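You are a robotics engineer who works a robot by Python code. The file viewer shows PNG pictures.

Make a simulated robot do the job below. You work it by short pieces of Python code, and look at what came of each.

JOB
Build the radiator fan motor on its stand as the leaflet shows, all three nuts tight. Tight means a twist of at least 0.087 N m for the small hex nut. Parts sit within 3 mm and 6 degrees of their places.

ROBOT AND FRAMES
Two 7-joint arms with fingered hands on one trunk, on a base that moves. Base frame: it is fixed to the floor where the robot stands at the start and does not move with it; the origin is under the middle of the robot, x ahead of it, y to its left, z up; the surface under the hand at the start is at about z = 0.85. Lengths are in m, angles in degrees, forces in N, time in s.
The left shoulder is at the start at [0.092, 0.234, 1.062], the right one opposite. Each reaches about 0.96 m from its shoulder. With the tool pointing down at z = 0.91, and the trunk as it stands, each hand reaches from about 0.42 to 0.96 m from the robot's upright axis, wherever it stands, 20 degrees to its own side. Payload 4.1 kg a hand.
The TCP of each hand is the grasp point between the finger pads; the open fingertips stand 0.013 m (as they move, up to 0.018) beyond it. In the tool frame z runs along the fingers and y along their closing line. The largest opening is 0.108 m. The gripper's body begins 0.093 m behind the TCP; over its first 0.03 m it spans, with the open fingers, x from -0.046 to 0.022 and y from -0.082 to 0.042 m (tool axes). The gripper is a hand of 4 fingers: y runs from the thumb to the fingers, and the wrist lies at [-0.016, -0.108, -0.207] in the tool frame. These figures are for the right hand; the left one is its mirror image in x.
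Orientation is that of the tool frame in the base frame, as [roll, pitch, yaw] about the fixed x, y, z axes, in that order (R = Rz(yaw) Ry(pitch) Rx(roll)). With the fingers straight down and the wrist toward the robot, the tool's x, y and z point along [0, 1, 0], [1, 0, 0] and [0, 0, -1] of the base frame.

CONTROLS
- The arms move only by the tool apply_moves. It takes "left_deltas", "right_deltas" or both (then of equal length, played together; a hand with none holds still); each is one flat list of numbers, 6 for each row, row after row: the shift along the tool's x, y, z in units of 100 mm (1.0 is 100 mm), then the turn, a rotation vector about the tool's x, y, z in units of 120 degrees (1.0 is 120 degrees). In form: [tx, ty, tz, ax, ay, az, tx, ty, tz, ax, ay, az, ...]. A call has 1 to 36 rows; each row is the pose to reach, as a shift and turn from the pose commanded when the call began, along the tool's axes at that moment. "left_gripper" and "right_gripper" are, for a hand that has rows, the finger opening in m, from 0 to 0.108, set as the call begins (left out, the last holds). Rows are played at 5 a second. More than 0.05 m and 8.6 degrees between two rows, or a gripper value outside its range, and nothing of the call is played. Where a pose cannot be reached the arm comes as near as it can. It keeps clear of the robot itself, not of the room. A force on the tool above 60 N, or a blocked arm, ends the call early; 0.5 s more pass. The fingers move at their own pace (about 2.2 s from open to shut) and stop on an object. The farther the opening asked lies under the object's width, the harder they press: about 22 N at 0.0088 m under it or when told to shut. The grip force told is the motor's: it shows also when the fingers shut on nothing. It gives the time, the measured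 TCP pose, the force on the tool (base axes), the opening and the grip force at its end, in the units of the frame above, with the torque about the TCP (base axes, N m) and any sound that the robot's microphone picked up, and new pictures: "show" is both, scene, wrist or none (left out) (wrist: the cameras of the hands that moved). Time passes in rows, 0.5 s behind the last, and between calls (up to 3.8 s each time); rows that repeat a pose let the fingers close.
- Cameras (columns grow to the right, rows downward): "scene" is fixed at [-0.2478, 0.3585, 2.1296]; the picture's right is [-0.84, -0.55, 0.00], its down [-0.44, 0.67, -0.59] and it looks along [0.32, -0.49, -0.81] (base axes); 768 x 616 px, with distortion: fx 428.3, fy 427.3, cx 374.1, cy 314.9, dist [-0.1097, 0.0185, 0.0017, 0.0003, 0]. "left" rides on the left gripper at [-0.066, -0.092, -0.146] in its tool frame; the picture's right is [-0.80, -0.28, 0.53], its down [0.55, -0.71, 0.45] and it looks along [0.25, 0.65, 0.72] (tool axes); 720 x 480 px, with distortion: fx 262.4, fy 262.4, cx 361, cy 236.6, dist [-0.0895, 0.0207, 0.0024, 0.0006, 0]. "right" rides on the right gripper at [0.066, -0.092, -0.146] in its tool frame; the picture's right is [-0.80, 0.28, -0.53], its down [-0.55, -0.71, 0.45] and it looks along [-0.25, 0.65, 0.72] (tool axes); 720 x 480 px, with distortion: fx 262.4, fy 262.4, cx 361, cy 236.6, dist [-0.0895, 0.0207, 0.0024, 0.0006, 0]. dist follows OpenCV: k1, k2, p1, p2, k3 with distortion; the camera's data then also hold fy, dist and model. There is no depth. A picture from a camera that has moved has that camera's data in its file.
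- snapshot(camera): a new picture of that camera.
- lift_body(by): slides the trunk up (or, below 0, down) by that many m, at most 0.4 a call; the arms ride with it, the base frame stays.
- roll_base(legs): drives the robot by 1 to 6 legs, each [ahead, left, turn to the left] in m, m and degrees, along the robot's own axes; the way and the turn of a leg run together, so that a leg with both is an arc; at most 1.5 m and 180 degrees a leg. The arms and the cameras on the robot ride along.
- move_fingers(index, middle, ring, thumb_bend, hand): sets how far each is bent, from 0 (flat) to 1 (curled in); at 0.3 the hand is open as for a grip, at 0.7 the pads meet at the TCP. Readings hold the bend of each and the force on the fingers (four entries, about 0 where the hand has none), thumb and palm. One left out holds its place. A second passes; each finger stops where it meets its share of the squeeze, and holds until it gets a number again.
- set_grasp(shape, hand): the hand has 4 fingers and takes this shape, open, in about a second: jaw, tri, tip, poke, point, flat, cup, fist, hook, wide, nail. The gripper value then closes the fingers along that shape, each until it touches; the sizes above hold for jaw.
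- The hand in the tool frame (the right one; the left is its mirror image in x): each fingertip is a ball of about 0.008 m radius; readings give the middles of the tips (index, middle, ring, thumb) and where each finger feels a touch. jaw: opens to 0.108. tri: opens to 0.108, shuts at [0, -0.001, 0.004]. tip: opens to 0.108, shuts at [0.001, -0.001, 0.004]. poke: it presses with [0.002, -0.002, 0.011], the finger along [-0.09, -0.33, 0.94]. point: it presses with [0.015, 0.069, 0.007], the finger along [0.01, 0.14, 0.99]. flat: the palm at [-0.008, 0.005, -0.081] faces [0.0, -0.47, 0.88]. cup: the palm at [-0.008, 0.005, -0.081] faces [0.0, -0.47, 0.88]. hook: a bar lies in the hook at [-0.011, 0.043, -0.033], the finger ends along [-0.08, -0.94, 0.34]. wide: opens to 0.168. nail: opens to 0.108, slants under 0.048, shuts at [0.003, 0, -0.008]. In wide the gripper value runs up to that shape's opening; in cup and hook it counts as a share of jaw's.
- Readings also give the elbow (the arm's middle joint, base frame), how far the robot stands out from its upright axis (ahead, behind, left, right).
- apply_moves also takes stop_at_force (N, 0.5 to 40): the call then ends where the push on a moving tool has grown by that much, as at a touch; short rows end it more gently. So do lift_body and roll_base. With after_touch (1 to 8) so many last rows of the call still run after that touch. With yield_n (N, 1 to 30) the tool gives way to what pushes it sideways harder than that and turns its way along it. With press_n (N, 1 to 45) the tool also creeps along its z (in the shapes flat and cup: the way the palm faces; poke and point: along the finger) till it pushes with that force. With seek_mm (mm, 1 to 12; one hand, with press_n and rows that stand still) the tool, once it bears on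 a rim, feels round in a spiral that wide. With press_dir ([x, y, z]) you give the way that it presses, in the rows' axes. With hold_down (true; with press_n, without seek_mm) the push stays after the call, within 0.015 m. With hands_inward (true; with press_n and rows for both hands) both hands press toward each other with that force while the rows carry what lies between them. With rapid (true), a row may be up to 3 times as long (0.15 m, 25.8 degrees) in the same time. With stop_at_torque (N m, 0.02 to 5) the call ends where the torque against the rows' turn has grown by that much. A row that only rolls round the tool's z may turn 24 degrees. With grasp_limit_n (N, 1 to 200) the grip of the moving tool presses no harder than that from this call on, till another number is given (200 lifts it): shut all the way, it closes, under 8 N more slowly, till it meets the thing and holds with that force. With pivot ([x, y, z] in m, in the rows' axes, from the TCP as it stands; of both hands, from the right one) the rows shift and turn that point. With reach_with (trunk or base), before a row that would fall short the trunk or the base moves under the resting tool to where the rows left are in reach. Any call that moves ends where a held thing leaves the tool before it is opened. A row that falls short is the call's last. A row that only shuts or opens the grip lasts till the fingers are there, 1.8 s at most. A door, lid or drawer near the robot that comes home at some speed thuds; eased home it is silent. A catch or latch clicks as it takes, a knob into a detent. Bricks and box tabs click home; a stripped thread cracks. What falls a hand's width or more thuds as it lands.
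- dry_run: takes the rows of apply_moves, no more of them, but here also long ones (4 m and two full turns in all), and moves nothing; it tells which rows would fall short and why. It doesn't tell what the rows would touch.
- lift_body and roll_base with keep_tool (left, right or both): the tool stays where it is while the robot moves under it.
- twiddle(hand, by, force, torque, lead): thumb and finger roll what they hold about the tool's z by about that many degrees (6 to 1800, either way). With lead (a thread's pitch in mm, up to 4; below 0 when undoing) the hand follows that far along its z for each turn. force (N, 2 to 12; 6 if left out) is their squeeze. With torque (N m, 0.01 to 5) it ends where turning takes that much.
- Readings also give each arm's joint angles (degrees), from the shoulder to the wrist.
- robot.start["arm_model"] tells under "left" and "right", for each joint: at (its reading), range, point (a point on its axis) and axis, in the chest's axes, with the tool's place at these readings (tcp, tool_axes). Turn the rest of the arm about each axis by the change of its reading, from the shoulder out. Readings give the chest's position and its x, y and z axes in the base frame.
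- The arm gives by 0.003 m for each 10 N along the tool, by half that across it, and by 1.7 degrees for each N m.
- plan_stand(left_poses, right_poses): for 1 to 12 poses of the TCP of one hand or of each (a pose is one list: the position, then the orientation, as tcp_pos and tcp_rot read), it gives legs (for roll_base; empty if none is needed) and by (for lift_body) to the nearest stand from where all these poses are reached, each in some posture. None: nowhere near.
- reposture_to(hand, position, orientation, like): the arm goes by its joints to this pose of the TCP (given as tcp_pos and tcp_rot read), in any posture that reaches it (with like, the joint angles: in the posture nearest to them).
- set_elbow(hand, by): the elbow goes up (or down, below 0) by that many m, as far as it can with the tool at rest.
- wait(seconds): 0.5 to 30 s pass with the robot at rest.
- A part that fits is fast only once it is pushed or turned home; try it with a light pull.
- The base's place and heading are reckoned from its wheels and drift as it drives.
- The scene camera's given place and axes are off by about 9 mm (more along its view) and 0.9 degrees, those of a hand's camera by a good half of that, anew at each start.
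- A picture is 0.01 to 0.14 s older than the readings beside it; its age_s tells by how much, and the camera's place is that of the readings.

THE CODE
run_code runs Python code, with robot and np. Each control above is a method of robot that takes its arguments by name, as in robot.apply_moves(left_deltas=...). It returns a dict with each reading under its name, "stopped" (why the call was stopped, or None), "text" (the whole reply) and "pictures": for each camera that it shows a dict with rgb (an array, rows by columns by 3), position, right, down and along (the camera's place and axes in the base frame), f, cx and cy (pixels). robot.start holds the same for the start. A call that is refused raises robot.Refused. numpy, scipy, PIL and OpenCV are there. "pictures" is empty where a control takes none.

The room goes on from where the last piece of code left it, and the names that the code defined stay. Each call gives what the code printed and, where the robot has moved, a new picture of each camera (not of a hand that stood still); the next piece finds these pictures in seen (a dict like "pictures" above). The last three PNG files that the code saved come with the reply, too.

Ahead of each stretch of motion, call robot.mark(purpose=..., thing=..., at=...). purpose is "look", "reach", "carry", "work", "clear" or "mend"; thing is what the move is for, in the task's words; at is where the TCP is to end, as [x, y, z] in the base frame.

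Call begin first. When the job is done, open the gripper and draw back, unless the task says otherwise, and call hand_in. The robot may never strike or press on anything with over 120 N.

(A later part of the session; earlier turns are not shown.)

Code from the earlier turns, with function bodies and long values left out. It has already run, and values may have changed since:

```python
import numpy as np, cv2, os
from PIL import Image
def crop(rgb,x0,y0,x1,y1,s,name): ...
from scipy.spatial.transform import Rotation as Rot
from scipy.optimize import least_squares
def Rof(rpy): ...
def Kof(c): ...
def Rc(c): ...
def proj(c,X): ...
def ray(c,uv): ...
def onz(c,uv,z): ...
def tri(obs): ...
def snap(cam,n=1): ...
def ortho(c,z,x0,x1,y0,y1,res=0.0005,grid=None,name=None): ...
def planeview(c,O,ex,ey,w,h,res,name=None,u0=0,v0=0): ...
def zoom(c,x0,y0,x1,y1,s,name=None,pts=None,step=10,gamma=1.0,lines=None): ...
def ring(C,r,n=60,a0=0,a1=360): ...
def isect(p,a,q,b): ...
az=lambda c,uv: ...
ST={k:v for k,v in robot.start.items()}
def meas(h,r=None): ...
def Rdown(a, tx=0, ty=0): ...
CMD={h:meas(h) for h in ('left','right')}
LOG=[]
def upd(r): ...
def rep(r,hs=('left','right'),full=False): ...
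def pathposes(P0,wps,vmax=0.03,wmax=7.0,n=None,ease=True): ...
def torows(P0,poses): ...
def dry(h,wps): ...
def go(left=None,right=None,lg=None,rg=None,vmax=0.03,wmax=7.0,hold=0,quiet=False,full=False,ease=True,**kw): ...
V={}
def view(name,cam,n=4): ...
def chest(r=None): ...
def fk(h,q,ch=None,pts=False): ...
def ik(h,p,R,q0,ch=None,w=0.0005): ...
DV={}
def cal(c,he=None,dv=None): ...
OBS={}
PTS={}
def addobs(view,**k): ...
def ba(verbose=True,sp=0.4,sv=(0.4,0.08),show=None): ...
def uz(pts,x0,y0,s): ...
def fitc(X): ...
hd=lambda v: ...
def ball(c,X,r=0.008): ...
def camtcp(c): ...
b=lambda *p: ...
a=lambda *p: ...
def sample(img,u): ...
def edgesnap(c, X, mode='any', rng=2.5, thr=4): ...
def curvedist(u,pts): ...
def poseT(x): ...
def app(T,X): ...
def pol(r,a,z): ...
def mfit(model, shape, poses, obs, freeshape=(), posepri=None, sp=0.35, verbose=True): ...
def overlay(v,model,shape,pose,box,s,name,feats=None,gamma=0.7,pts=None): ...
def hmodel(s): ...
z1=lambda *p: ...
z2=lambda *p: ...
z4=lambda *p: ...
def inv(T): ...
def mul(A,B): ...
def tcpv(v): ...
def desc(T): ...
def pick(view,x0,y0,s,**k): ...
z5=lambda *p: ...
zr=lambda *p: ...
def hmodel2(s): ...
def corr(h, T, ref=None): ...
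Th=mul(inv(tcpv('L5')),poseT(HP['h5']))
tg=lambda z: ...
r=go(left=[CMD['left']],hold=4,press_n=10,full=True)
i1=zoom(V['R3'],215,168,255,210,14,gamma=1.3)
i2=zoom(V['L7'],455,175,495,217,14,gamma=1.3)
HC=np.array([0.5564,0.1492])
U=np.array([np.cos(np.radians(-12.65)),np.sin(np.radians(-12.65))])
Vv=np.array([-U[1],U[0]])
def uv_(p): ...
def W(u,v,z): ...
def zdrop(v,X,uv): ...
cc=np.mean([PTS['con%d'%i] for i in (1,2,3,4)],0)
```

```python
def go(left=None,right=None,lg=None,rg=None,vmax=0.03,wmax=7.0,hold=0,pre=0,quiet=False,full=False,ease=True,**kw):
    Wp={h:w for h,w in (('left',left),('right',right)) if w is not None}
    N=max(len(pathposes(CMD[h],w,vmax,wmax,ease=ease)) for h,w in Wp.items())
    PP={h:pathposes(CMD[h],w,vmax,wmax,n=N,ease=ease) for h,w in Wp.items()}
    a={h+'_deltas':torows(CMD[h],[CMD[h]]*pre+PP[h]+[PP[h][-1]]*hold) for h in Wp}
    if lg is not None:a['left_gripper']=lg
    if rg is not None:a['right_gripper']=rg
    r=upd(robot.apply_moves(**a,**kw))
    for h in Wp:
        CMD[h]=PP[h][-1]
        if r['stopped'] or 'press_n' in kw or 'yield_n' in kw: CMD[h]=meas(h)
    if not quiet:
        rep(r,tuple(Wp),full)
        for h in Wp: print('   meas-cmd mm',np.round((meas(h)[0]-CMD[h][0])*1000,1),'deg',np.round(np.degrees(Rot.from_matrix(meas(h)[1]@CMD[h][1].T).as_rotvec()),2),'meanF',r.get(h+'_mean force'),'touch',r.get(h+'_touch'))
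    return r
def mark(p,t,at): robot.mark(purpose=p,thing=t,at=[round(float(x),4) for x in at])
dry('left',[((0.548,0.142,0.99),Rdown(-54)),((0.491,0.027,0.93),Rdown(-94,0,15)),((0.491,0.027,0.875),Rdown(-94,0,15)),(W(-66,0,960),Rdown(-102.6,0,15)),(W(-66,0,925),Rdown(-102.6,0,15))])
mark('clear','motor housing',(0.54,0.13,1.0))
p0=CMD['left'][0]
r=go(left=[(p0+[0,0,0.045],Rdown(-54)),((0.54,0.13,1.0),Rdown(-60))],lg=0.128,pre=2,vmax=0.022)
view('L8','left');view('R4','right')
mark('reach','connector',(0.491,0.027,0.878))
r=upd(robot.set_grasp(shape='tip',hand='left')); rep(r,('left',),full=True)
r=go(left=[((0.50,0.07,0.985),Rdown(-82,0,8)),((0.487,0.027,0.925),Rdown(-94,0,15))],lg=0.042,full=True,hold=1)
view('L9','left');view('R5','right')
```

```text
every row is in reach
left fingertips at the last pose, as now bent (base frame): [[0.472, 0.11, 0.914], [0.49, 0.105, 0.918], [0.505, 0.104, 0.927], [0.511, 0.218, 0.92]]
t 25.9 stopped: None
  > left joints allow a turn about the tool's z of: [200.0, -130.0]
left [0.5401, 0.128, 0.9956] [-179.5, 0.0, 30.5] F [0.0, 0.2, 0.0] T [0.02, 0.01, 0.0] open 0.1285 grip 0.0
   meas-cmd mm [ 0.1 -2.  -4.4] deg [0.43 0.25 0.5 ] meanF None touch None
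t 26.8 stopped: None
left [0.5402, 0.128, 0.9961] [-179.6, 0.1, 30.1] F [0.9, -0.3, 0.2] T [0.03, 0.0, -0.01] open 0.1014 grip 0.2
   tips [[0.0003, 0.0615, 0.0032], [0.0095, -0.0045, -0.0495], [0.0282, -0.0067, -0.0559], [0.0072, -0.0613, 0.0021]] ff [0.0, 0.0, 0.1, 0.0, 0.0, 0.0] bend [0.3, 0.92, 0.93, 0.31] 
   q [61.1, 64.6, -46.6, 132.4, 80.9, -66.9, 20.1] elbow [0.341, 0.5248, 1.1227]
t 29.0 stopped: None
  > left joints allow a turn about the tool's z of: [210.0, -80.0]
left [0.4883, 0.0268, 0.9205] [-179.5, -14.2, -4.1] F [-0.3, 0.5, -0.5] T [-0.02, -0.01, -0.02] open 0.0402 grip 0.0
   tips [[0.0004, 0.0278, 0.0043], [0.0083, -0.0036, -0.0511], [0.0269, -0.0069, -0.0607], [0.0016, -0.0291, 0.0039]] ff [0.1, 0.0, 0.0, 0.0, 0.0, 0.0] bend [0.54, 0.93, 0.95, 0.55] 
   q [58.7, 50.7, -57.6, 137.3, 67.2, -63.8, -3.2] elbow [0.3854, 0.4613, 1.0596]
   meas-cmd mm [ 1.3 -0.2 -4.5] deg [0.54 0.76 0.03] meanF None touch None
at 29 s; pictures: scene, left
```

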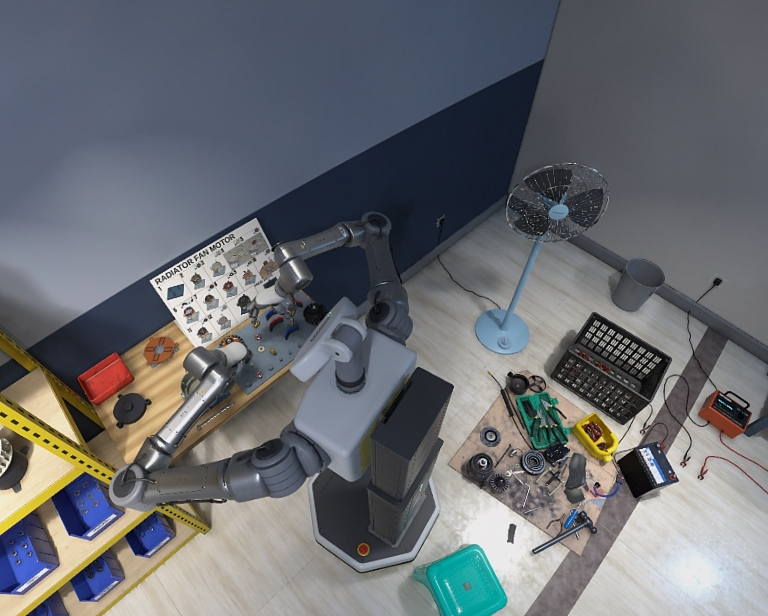

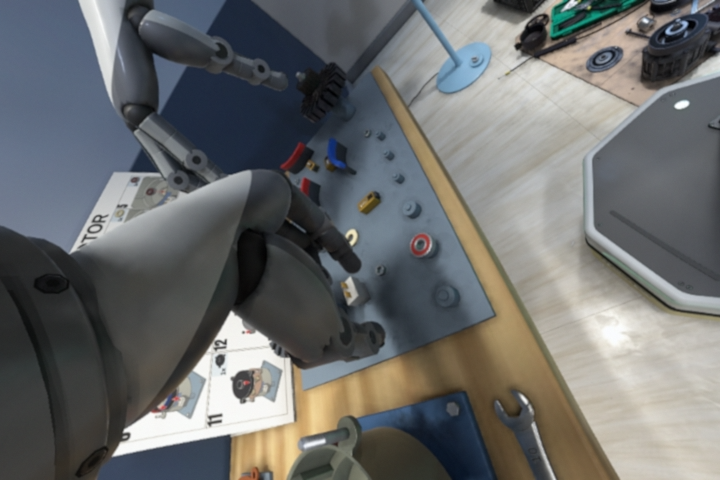

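```python
CMD['left']=meas('left')
def autotrack(v,names,ref=None,box=None,s=5,name=None,gamma=0.8):
    c=cal(v);P=[proj(c,PTS[n]) for n in names];return zoom(c,*box,s,name,pts=P,gamma=gamma)
names=[n for n in PTS if n in OBS]
autotrack('L9',names,box=(325,120,505,330),s=6,name='a.png')
autotrack('L9',names,box=(270,360,560,480),s=4.5,name='b.png')
c=cal('R5');p,R=meas('left');T=[p+R@t for t in ST['left_fingertips']]
zoom(c,150,0,380,250,5,'c.png',gamma=0.75,lines=[ball(c,t) for t in T])
```

```text
at 29 s; pictures: a.png, b.png, c.png
```

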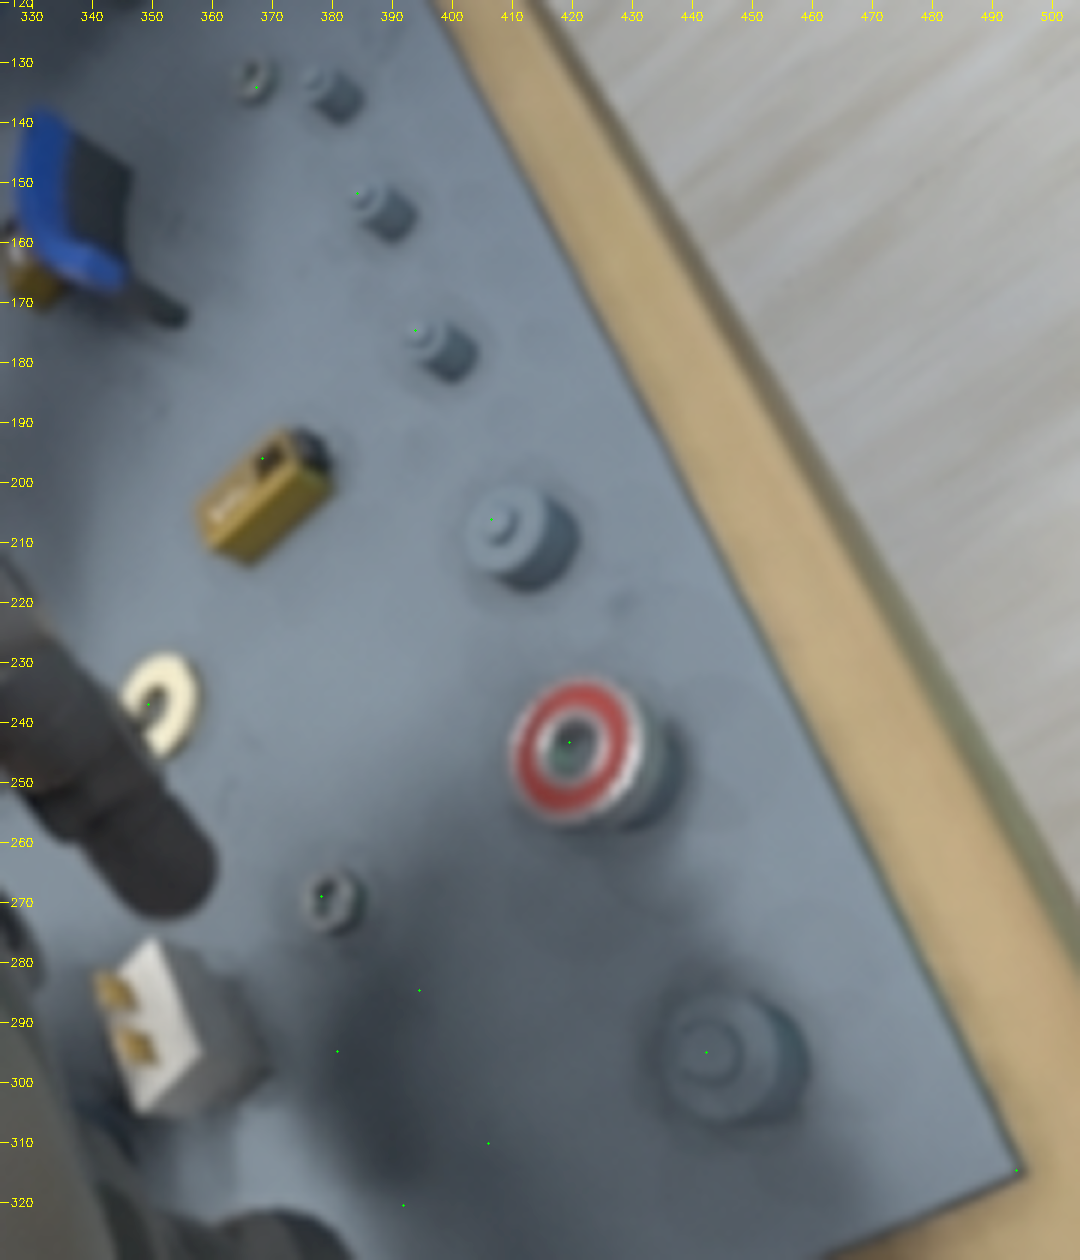

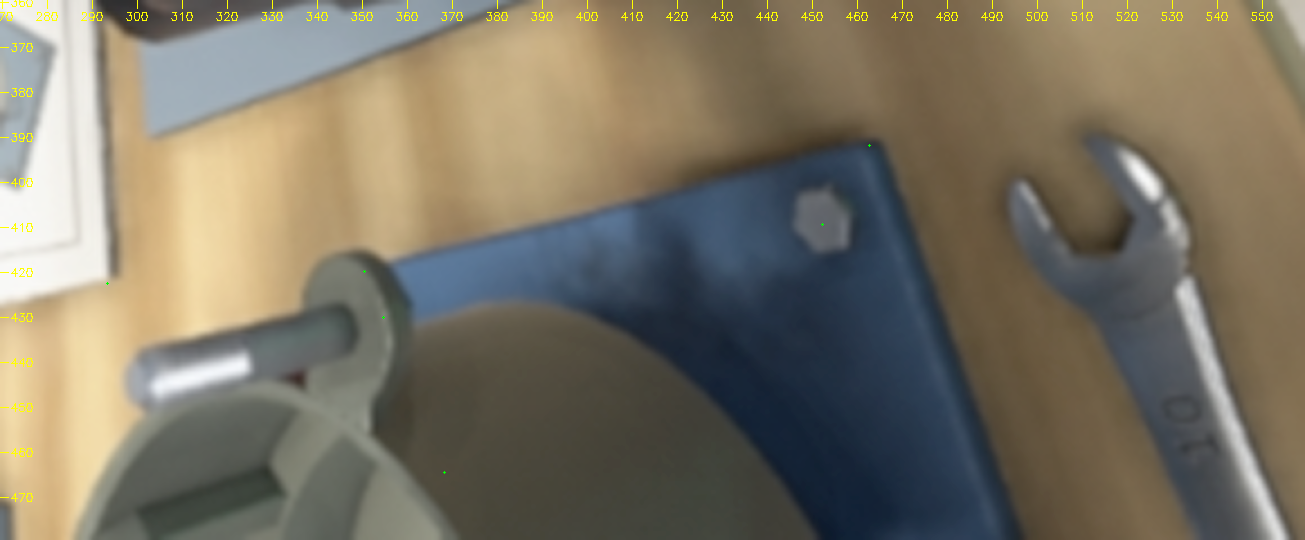

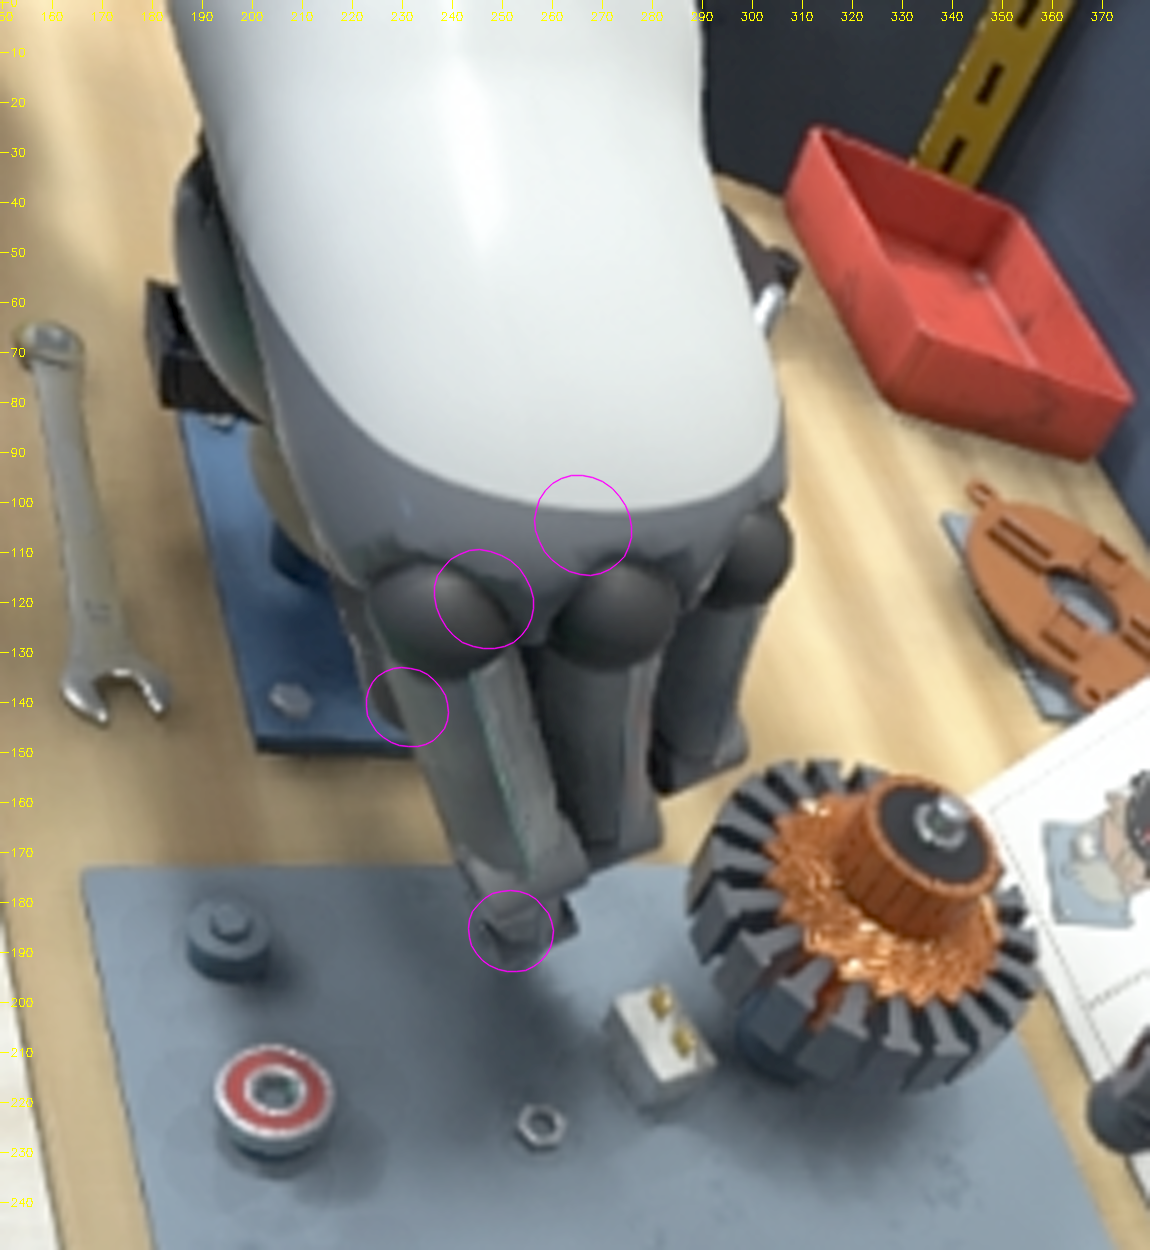

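```python
Image.fromarray(np.hstack([zoom(V[n],170,150,340,290,2.6,step=20) for n in ('R3','R4','R5')])).save('a.png')
Image.fromarray(V['L8']['rgb']).save('b.png')
Image.fromarray(V['R5']['rgb']).save('c.png')
for l in LOG[-3:]: print([x for x in l['text'].split('\n') if 'sound' in x or 'hear' in x or 'micro' in x])
```

```text
[]
[]
[]
at 29 s; pictures: a.png, b.png, c.png
```

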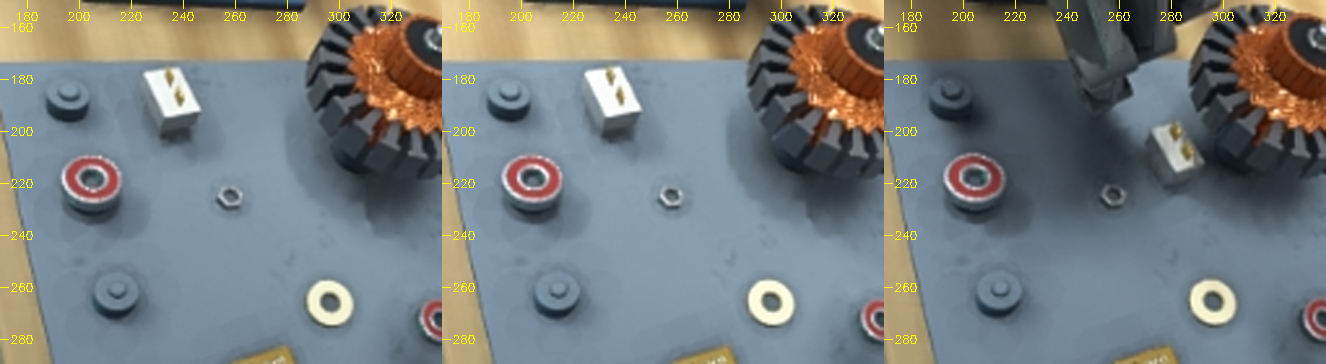

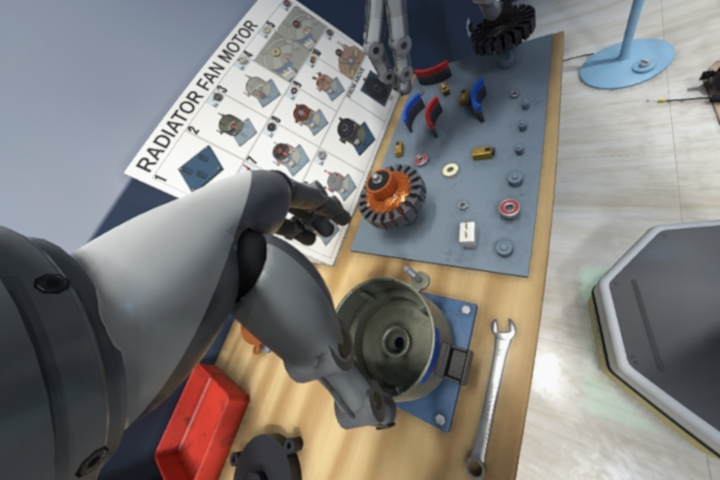

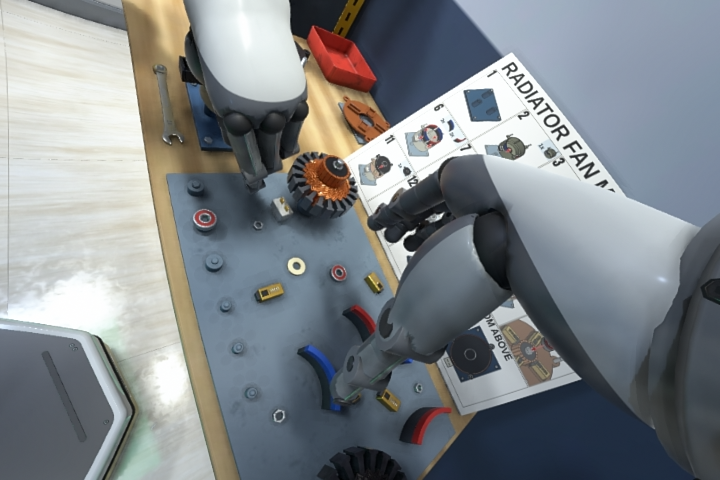

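```python
pick('L9',325,120,6,nutC=(253,77),peg5=(362,198),peg4=(418,335),peg3=(499,521),br1w=(268,462),brgB=(572,747),nutB=(324,899),peg1=(711,1053),matFL=(1024,1173))
pick('L9',270,360,4.5,scrFR=(822,220),plFR=(873,144))
ba(verbose=False,show=('mat','pl','wash','nut'))
i1=zoom(V['R5'],262,188,302,228,14,gamma=1.0);i2=zoom(V['L9'],333,270,373,310,14,gamma=0.8)
Image.fromarray(np.hstack([i1,i2])).save('a.png')
zoom(V['R4'],278,140,368,230,10,'b.png',gamma=0.7)
zoom(V['L7'],345,105,440,200,10,'c.png',gamma=0.7)
```

```text
left [-1.19  0.45 -3.37  0.24 -0.04  0.35] +- [0.65 0.66 1.66 0.13 0.12 0.11]
right [ 0.5   0.44  3.7   0.07 -0.28 -0.24] +- [1.22 1.19 1.74 0.18 0.17 0.12]
scene [ 5.61 -3.86 -5.24  0.02 -0.08 -0.37] +- [4.96 5.03 4.43 0.18 0.22 0.15]
plBL [0.6259 0.1963 0.8582] [1.2 0.5 3.9]
plFL [0.5139 0.2216 0.8562] [0.4 0.3 1.9]
wash [ 0.5135 -0.0837  0.8623] [0.6 0.7 1.7]
nutA [ 0.5658 -0.289   0.8638] [1.  0.9 2.1]
matBR [ 0.578  -0.3671  0.8609] [1.2 1.2 2.3]
plFR [0.4868 0.1021 0.8573] [0.4 0.4 1.7]
plBR [0.5986 0.0769 0.859 ] [0.6 0.6 1.9]
matFL [0.4376 0.0734 0.8561] [0.4 0.5 1.7]
nutB [ 0.4987 -0.0208  0.8627] [0.6 0.7 1.7]
nutC [ 0.419  -0.1981  0.8616] [0.8 0.9 1.9]
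at 29 s; pictures: a.png, b.png, c.png
```

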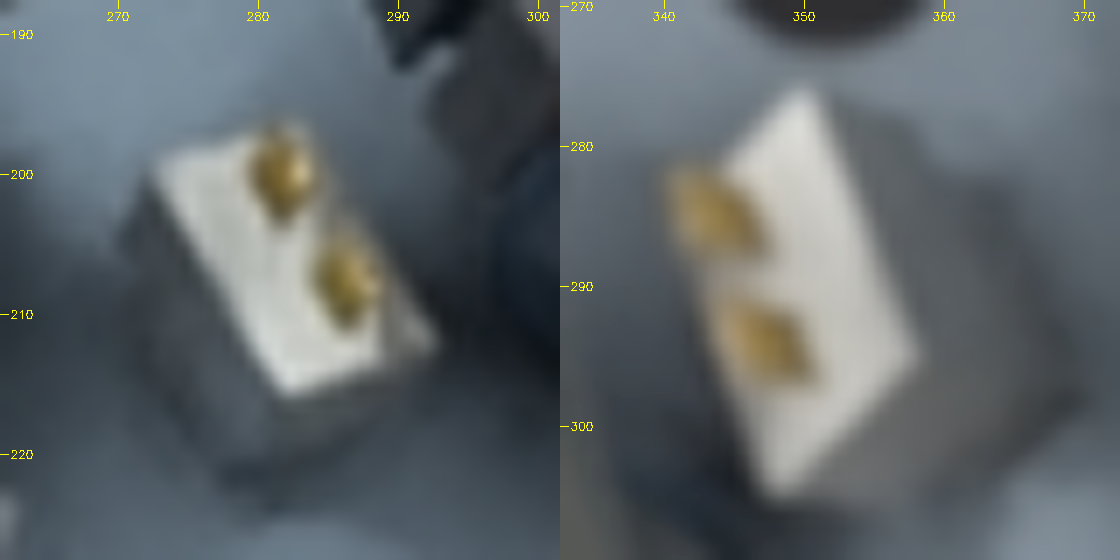

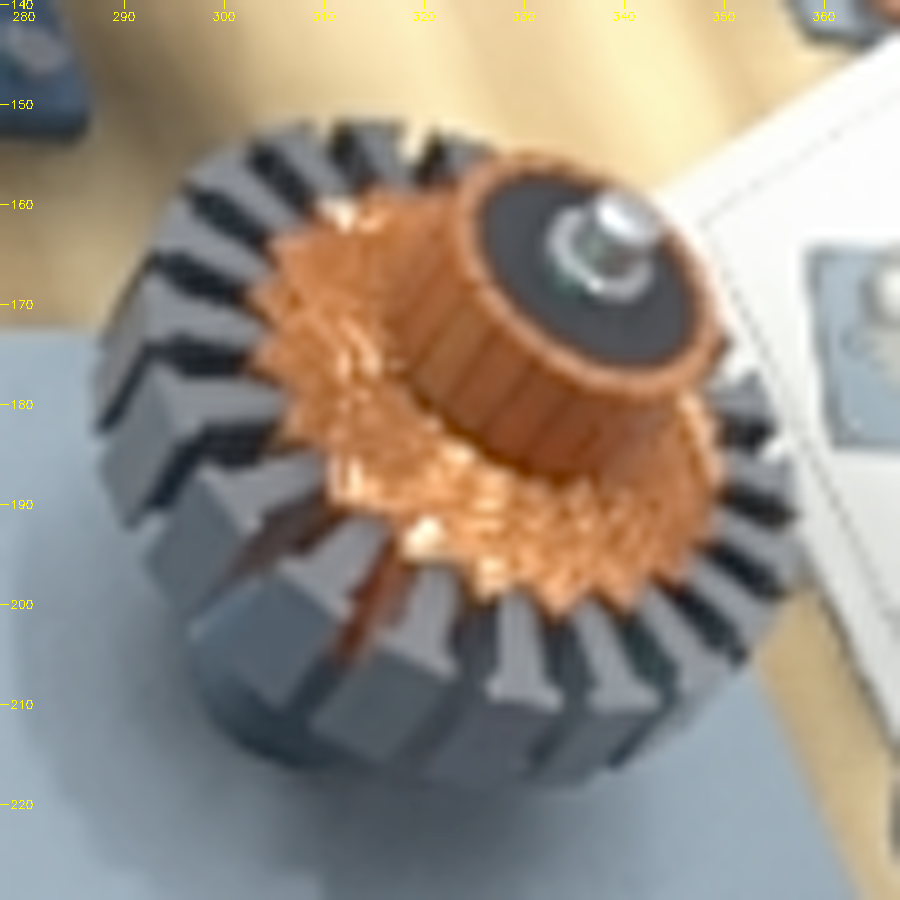

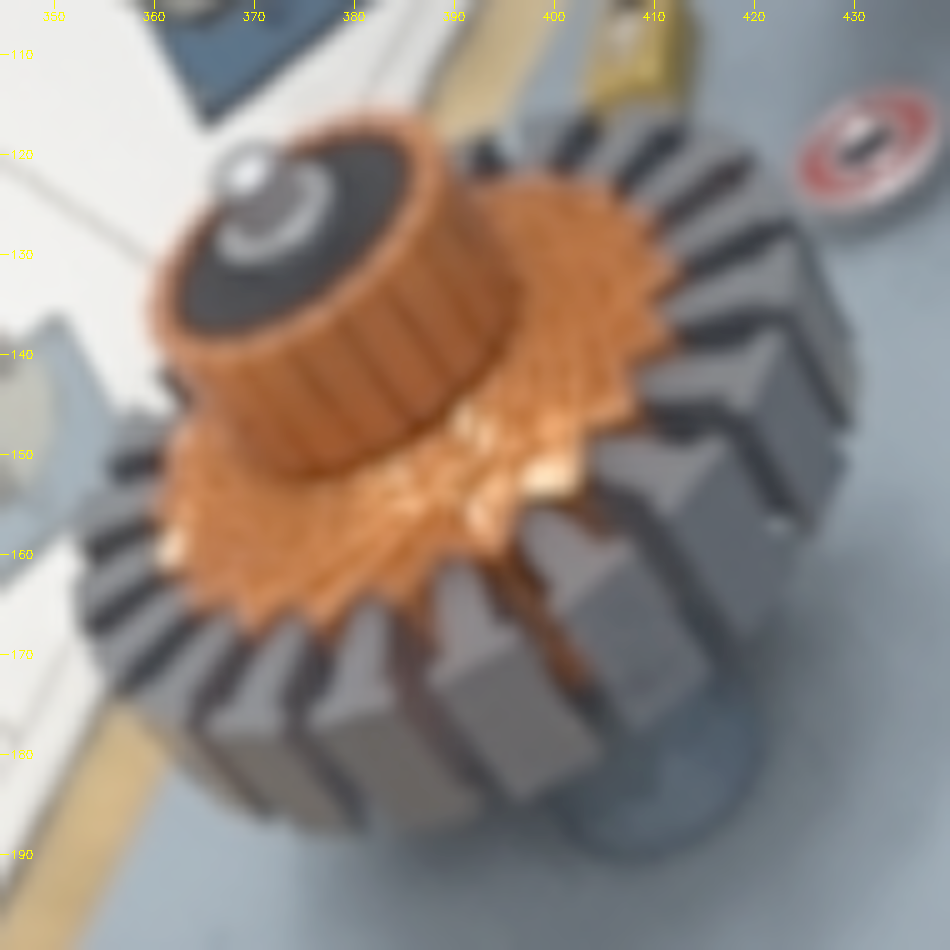

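```python
DV['R5']=DV['R4']=DV['R1'];V['R5']['tcp']=V['R4']['tcp']=V['R1']['tcp']
a=lambda *p:uz(p,262,188,14);b=lambda *p:uz(np.array(p)-[560,0],333,270,14)
CS=dict(l=11.95,w=7.85)
def cmodel(s): return {'c%d'%i:np.array([sx*s['l'],sy*s['w'],0]) for i,(sx,sy) in enumerate([(1,1),(1,-1),(-1,-1),(-1,1)],1)}
CP={'new':np.array([525,0,879,0,0,86.])}
mfit(cmodel,CS,CP,[('R5','new','c1',a((152,163))[0]),('R5','new','c2',a((298,122))[0]),('R5','new','c3',a((438,347))[0]),('R5','new','c4',a((286,398))[0]),('L9','new','c1',b((920,358))[0]),('L9','new','c2',b((772,503))[0]),('L9','new','c4',b((808,85))[0])],posepri={'new':([525,0,879,0,0,86],[50,50,5,.1,.1,30])})
AS=dict(rc=16.5,hc=8,hb=24,R=42,h1=33,h2=48,rb=13,hm=96)
def amodel(s): return {'top':np.zeros(3),'com':ring((0,0,-s['hc']),s['rc'],60),'comb':ring((0,0,-s['hb']),s['rc'],60),'lam':ring((0,0,-s['h1']),s['R'],90),'lamb':ring((0,0,-s['h2']),s['R'],90),'base':ring((0,0,-s['hm']),s['rb'],40)}
AP={'mat':np.array([573,-17.6,954,0,0,0.])}
a=lambda *p:uz(p,278,140,10);b=lambda *p:uz(p,345,105,10)
AO=[('R4','mat','top',a((630,214))[0]),('L7','mat','top',b((247,174))[0]),
('R4','mat','com',a((455,220),(480,165),(540,152),(725,330),(690,382),(630,392),(550,362),(480,295))),('L7','mat','com',b((148,315),(175,235),(320,125),(390,108),(440,150),(425,225),(350,310),(260,358),(190,360))),
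('R4','mat','comb',a((420,400),(470,445),(540,478))),('L7','mat','comb',b((265,472),(330,476),(420,432),(490,362))),
('R4','mat','lam',a((160,370),(205,480),(250,540),(290,580),(345,622),(410,660),(510,700),(560,705),(640,707),(720,690),(795,560),(790,480),(350,122),(280,128),(195,182),(158,255))),('L7','mat','lam',b((75,600),(115,680),(220,732),(340,735),(470,675),(590,580),(700,470),(770,350),(795,250),(755,160),(660,115))),
('R4','mat','lamb',a((102,470),(165,585),(240,670),(350,745),(480,788),(590,782))),('L7','mat','lamb',b((250,810),(330,835),(430,830),(540,790),(670,700),(780,590),(842,470))),
('R4','mat','base',a((195,700),(240,748),(295,768))),('L7','mat','base',b((570,830),(640,862),(710,835),(760,760)))]
mfit(amodel,AS,AP,AO,freeshape=list(AS),posepri={'mat':([573,-17,954,0,0,0],[20,20,20,1,1,.01])})
```

```text
R5 c1 2 [-0.6  0.1]
   R5 c2 2 [ 0.3 -0.1]
   R5 c3 2 [0.2 0. ]
   R5 c4 2 [-0.1  0. ]
   L9 c1 2 [-0.2  0.2]
   L9 c2 2 [ 0.2 -0.2]
   L9 c4 2 [-0.2  0.1]
new [529.11 -15.03 879.89   0.     0.    89.72] +- [0.22 0.16 0.27 0.1  0.1  0.7 ]
   R4 top 2 [-0.4  0.7]
   L7 top 2 [-0.5 -0.3]
   R4 com 8 mean -0.03 rms 0.24
   L7 com 9 mean 0.10 rms 0.39
   R4 comb 3 mean 0.09 rms 0.12
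   L7 comb 4 mean -0.09 rms 0.17
   R4 lam 16 mean 0.07 rms 0.36
   L7 lam 11 mean 0.06 rms 0.57
   R4 lamb 6 mean -0.03 rms 0.33
   L7 lamb 7 mean -0.02 rms 0.35
   R4 base 3 mean 0.07 rms 0.33
   L7 base 4 mean -0.03 rms 0.13
{'rc': '16.87+-0.13', 'hc': '8.61+-0.36', 'hb': '24.96+-0.40', 'R': '42.23+-0.13', 'h1': '33.09+-0.38', 'h2': '50.53+-0.41', 'rb': '13.00+-0.39', 'hm': '96.83+-0.79'}
mat [573.23 -18.01 954.52  -0.44   0.01  -0.  ] +- [0.16 0.12 0.34 0.21 0.25 0.01]
at 29 s; pictures: none, as the robot has not moved
```

```python
def onplane(c,uv,T,x):
    d=ray(c,uv)[0]@T[1];o=(c['position']-T[0])@T[1];t=(x-o[0])/d[0];return o+t*d
T7=tcpv('L7');c=cal('R3')
J=[onplane(c,uz([p],145,0,5)[0],T7,x) for p,x in (((730,85),-0.0095),((690,346),-0.018),((684,468),-0.017),((826,356),0.002),((775,470),0.003),((287,140),-0.002))]
print(np.array(J),V['L7']['tips'])
print([np.linalg.norm((J[i]-J[i+1])[1:]) for i in (0,1,3)],np.linalg.norm((J[2]-V['L7']['tips'][0])[1:]))
T9=tcpv('L9');c=cal('R5')
for nm,p,x in (('iMCP',(440,612),-0.0095),('mMCP',(618,612),0.010),('rMCP',(745,555),0.0285),('mPIP',(615,830),0.010),('rPIP',(700,755),0.028)):
    d=ray(c,uz([p],150,0,5))[0]@T9[1];o=(c['position']-T9[0])@T9[1]
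    print(nm,[np.round(o+(y-o[1])/d[1]*d,4) for y in (0.02,0.03,0.04)])
for th in (35,45,55,65):
    print(th);dry('left',[((0.49,-0.01,0.905),Rdown(-90,0,th)),((0.526,-0.015,0.875),Rdown(-90,0,th)),((0.49,-0.01,0.905),Rdown(-90,0,th)),(W(-69,0,960),Rdown(-102.6,0,th)),(W(-69,0,925),Rdown(-102.6,0,th))])
```

```text
[[-0.0095  0.0313 -0.0866]
 [-0.018   0.0425 -0.0396]
 [-0.017   0.0497 -0.0121]
 [ 0.002   0.0661 -0.0451]
 [ 0.003   0.0653 -0.0126]
 [-0.002  -0.0579 -0.0199]] [[-0.0095  0.0558  0.0045]
 [ 0.0102  0.0571  0.0048]
 [ 0.0273  0.0554 -0.0002]
 [ 0.0067 -0.0581  0.0033]]
[np.float64(0.048380071581931125), np.float64(0.028369952498701143), np.float64(0.03246890817056182)] 0.01770245680716541
iMCP [array([-0.0079,  0.02  , -0.0758]), array([-0.0113,  0.03  , -0.087 ]), array([-0.0147,  0.04  , -0.0983])]
mMCP [array([ 0.02  ,  0.02  , -0.0688]), array([ 0.0147,  0.03  , -0.0806]), array([ 0.0093,  0.04  , -0.0923])]
rMCP [array([ 0.0409,  0.02  , -0.0766]), array([ 0.0341,  0.03  , -0.0877]), array([ 0.0272,  0.04  , -0.0989])]
mPIP [array([ 0.0243,  0.02  , -0.008 ]), array([ 0.0186,  0.03  , -0.024 ]), array([ 0.013,  0.04 , -0.04 ])]
rPIP [array([ 0.0403,  0.02  , -0.0258]), array([ 0.0335,  0.03  , -0.0406]), array([ 0.0267,  0.04  , -0.0553])]
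35
every row is in reach
left fingertips at the last pose, as now bent (base frame): [[0.483, 0.136, 0.921], [0.466, 0.173, 0.971], [0.476, 0.174, 0.989], [0.497, 0.192, 0.923]]
45
every row is in reach
left fingertips at the last pose, as now bent (base frame): [[0.484, 0.136, 0.921], [0.459, 0.174, 0.967], [0.466, 0.176, 0.986], [0.497, 0.192, 0.924]]
55
every row is in reach
left fingertips at the last pose, as now bent (base frame): [[0.484, 0.136, 0.922], [0.452, 0.176, 0.961], [0.456, 0.178, 0.981], [0.497, 0.192, 0.924]]
65
every row is in reach
left fingertips at the last pose, as now bent (base frame): [[0.485, 0.136, 0.923], [0.446, 0.177, 0.954], [0.446, 0.18, 0.974], [0.497, 0.192, 0.925]]
at 29 s; pictures: scene
```

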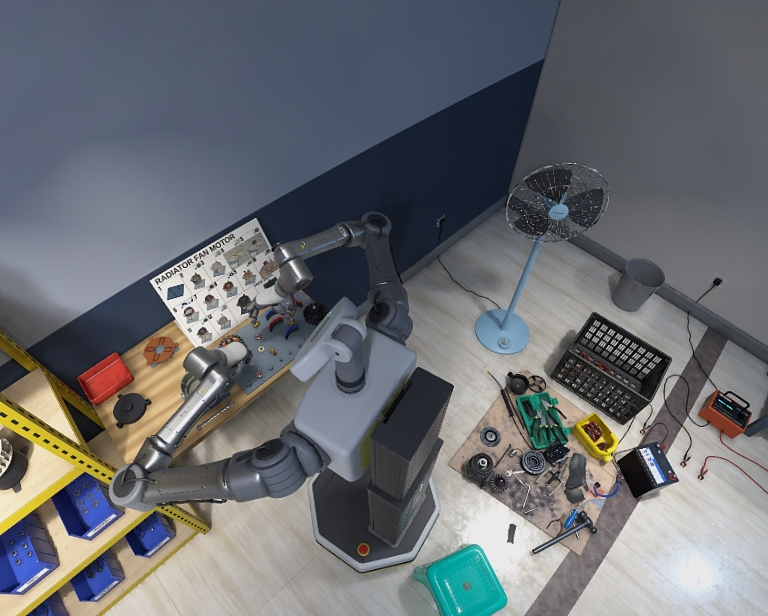

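```python
def free(*hs):
    for h in hs: CMD[h]=meas(h)
Rg=Rdown(-90.3,0,48)
tipc=np.array([0.5285,-0.0150,0.875]);Pg=tipc-Rg@np.array([0.001,-0.0006,0.004])
mark('reach','connector',Pg)
r=go(left=[(Pg-Rg[:,2]*0.035,Rg)],full=True,hold=1);free('left')
view('L10','left');view('R6','right');DV['R6']=DV['R1'];V['R6']['tcp']=V['R1']['tcp']
overlay('L10',cmodel,CS,CP['new'],(290,230,450,380),5,'a.png')
overlay('R6',cmodel,CS,CP['new'],(180,100,380,280),5,'b.png')
```

```text
t 30.8 stopped: None
  > left joints allow a turn about the tool's z of: [230.0, -110.0]
left [0.4998, -0.015, 0.9005] [-179.8, -48.3, -0.5] F [0.6, -1.0, 1.0] T [0.0, -0.02, 0.01] open 0.0402 grip 0.1
   tips [[0.0004, 0.0278, 0.0043], [0.0083, -0.0036, -0.0511], [0.0269, -0.0069, -0.0607], [0.0016, -0.0291, 0.0039]] ff [0.0, 0.1, 0.0, 0.0, 0.0, 0.0] bend [0.54, 0.93, 0.95, 0.55] 
   q [45.8, 38.0, -71.5, 140.8, 7.3, -71.8, -1.7] elbow [0.3602, 0.4162, 0.9412]
   meas-cmd mm [1.  0.4 0.1] deg [ 0.13 -0.3  -0.05] meanF None touch None
at 31 s; pictures: scene, left, a.png, b.png
```

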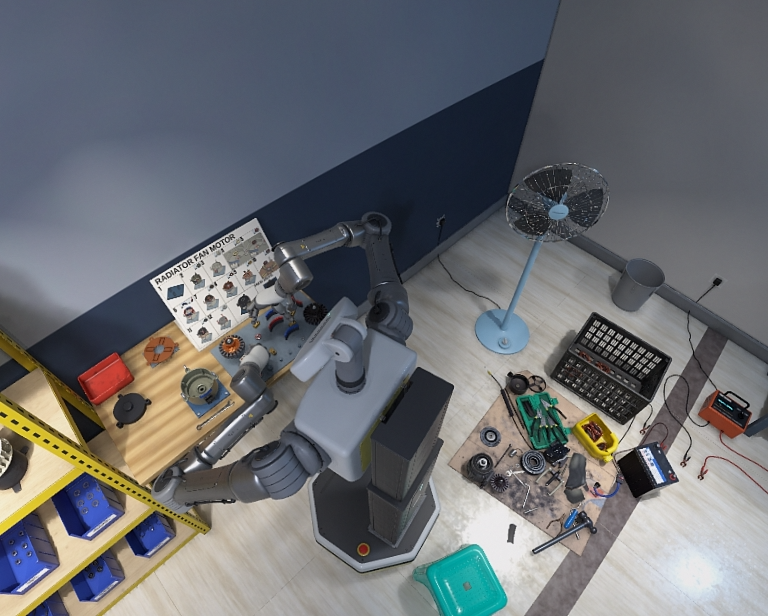

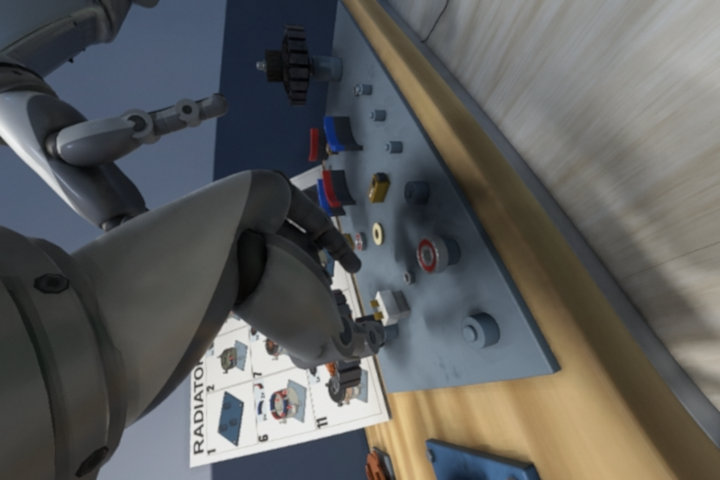

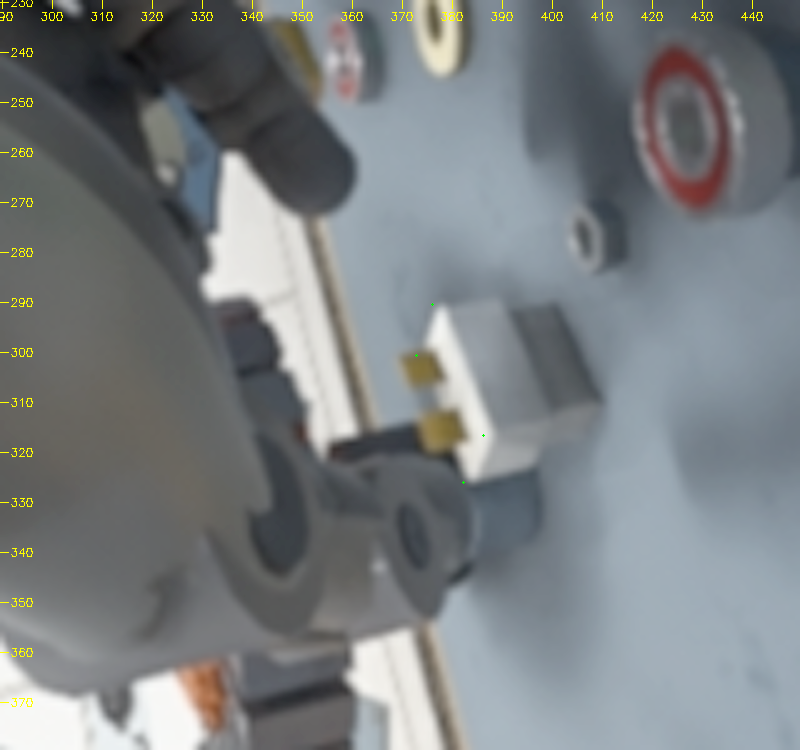

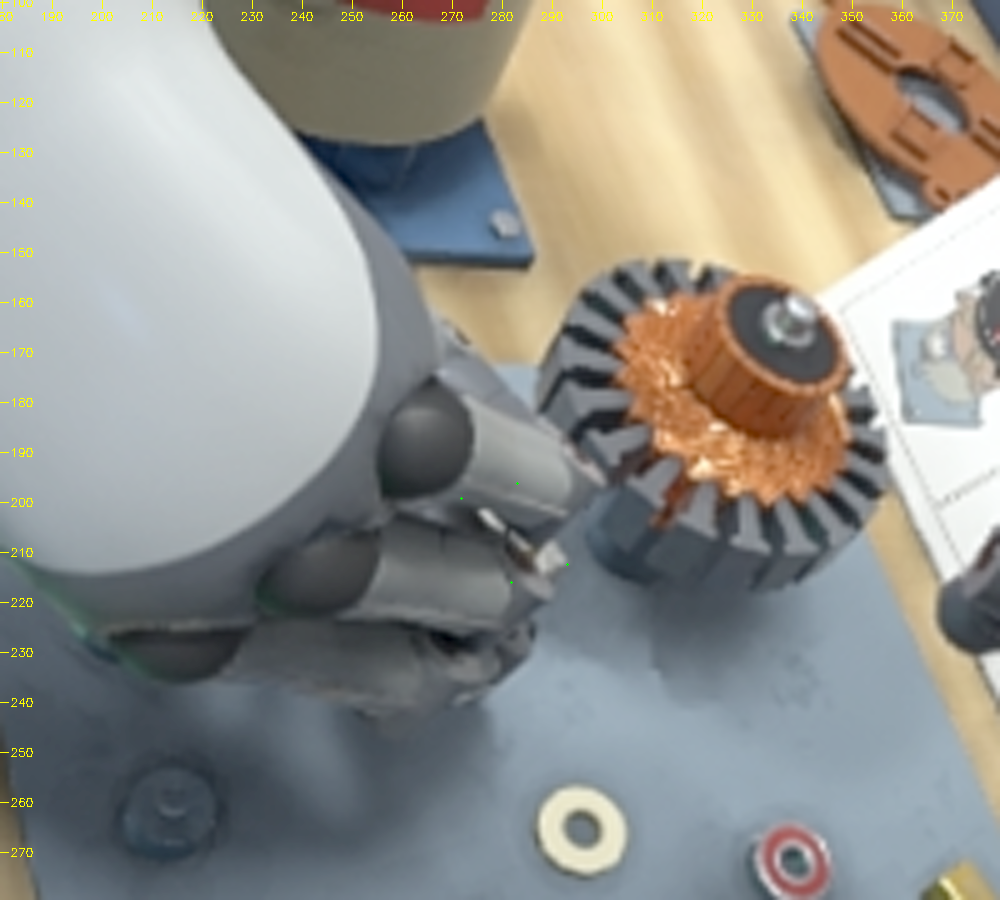

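```python
autotrack('L10',names,box=(345,80,575,390),s=4.3,name='a.png',gamma=0.65)
autotrack('L10',names,box=(360,360,570,480),s=5,name='b.png',gamma=0.65)
```

```text
at 31 s; pictures: a.png, b.png
```

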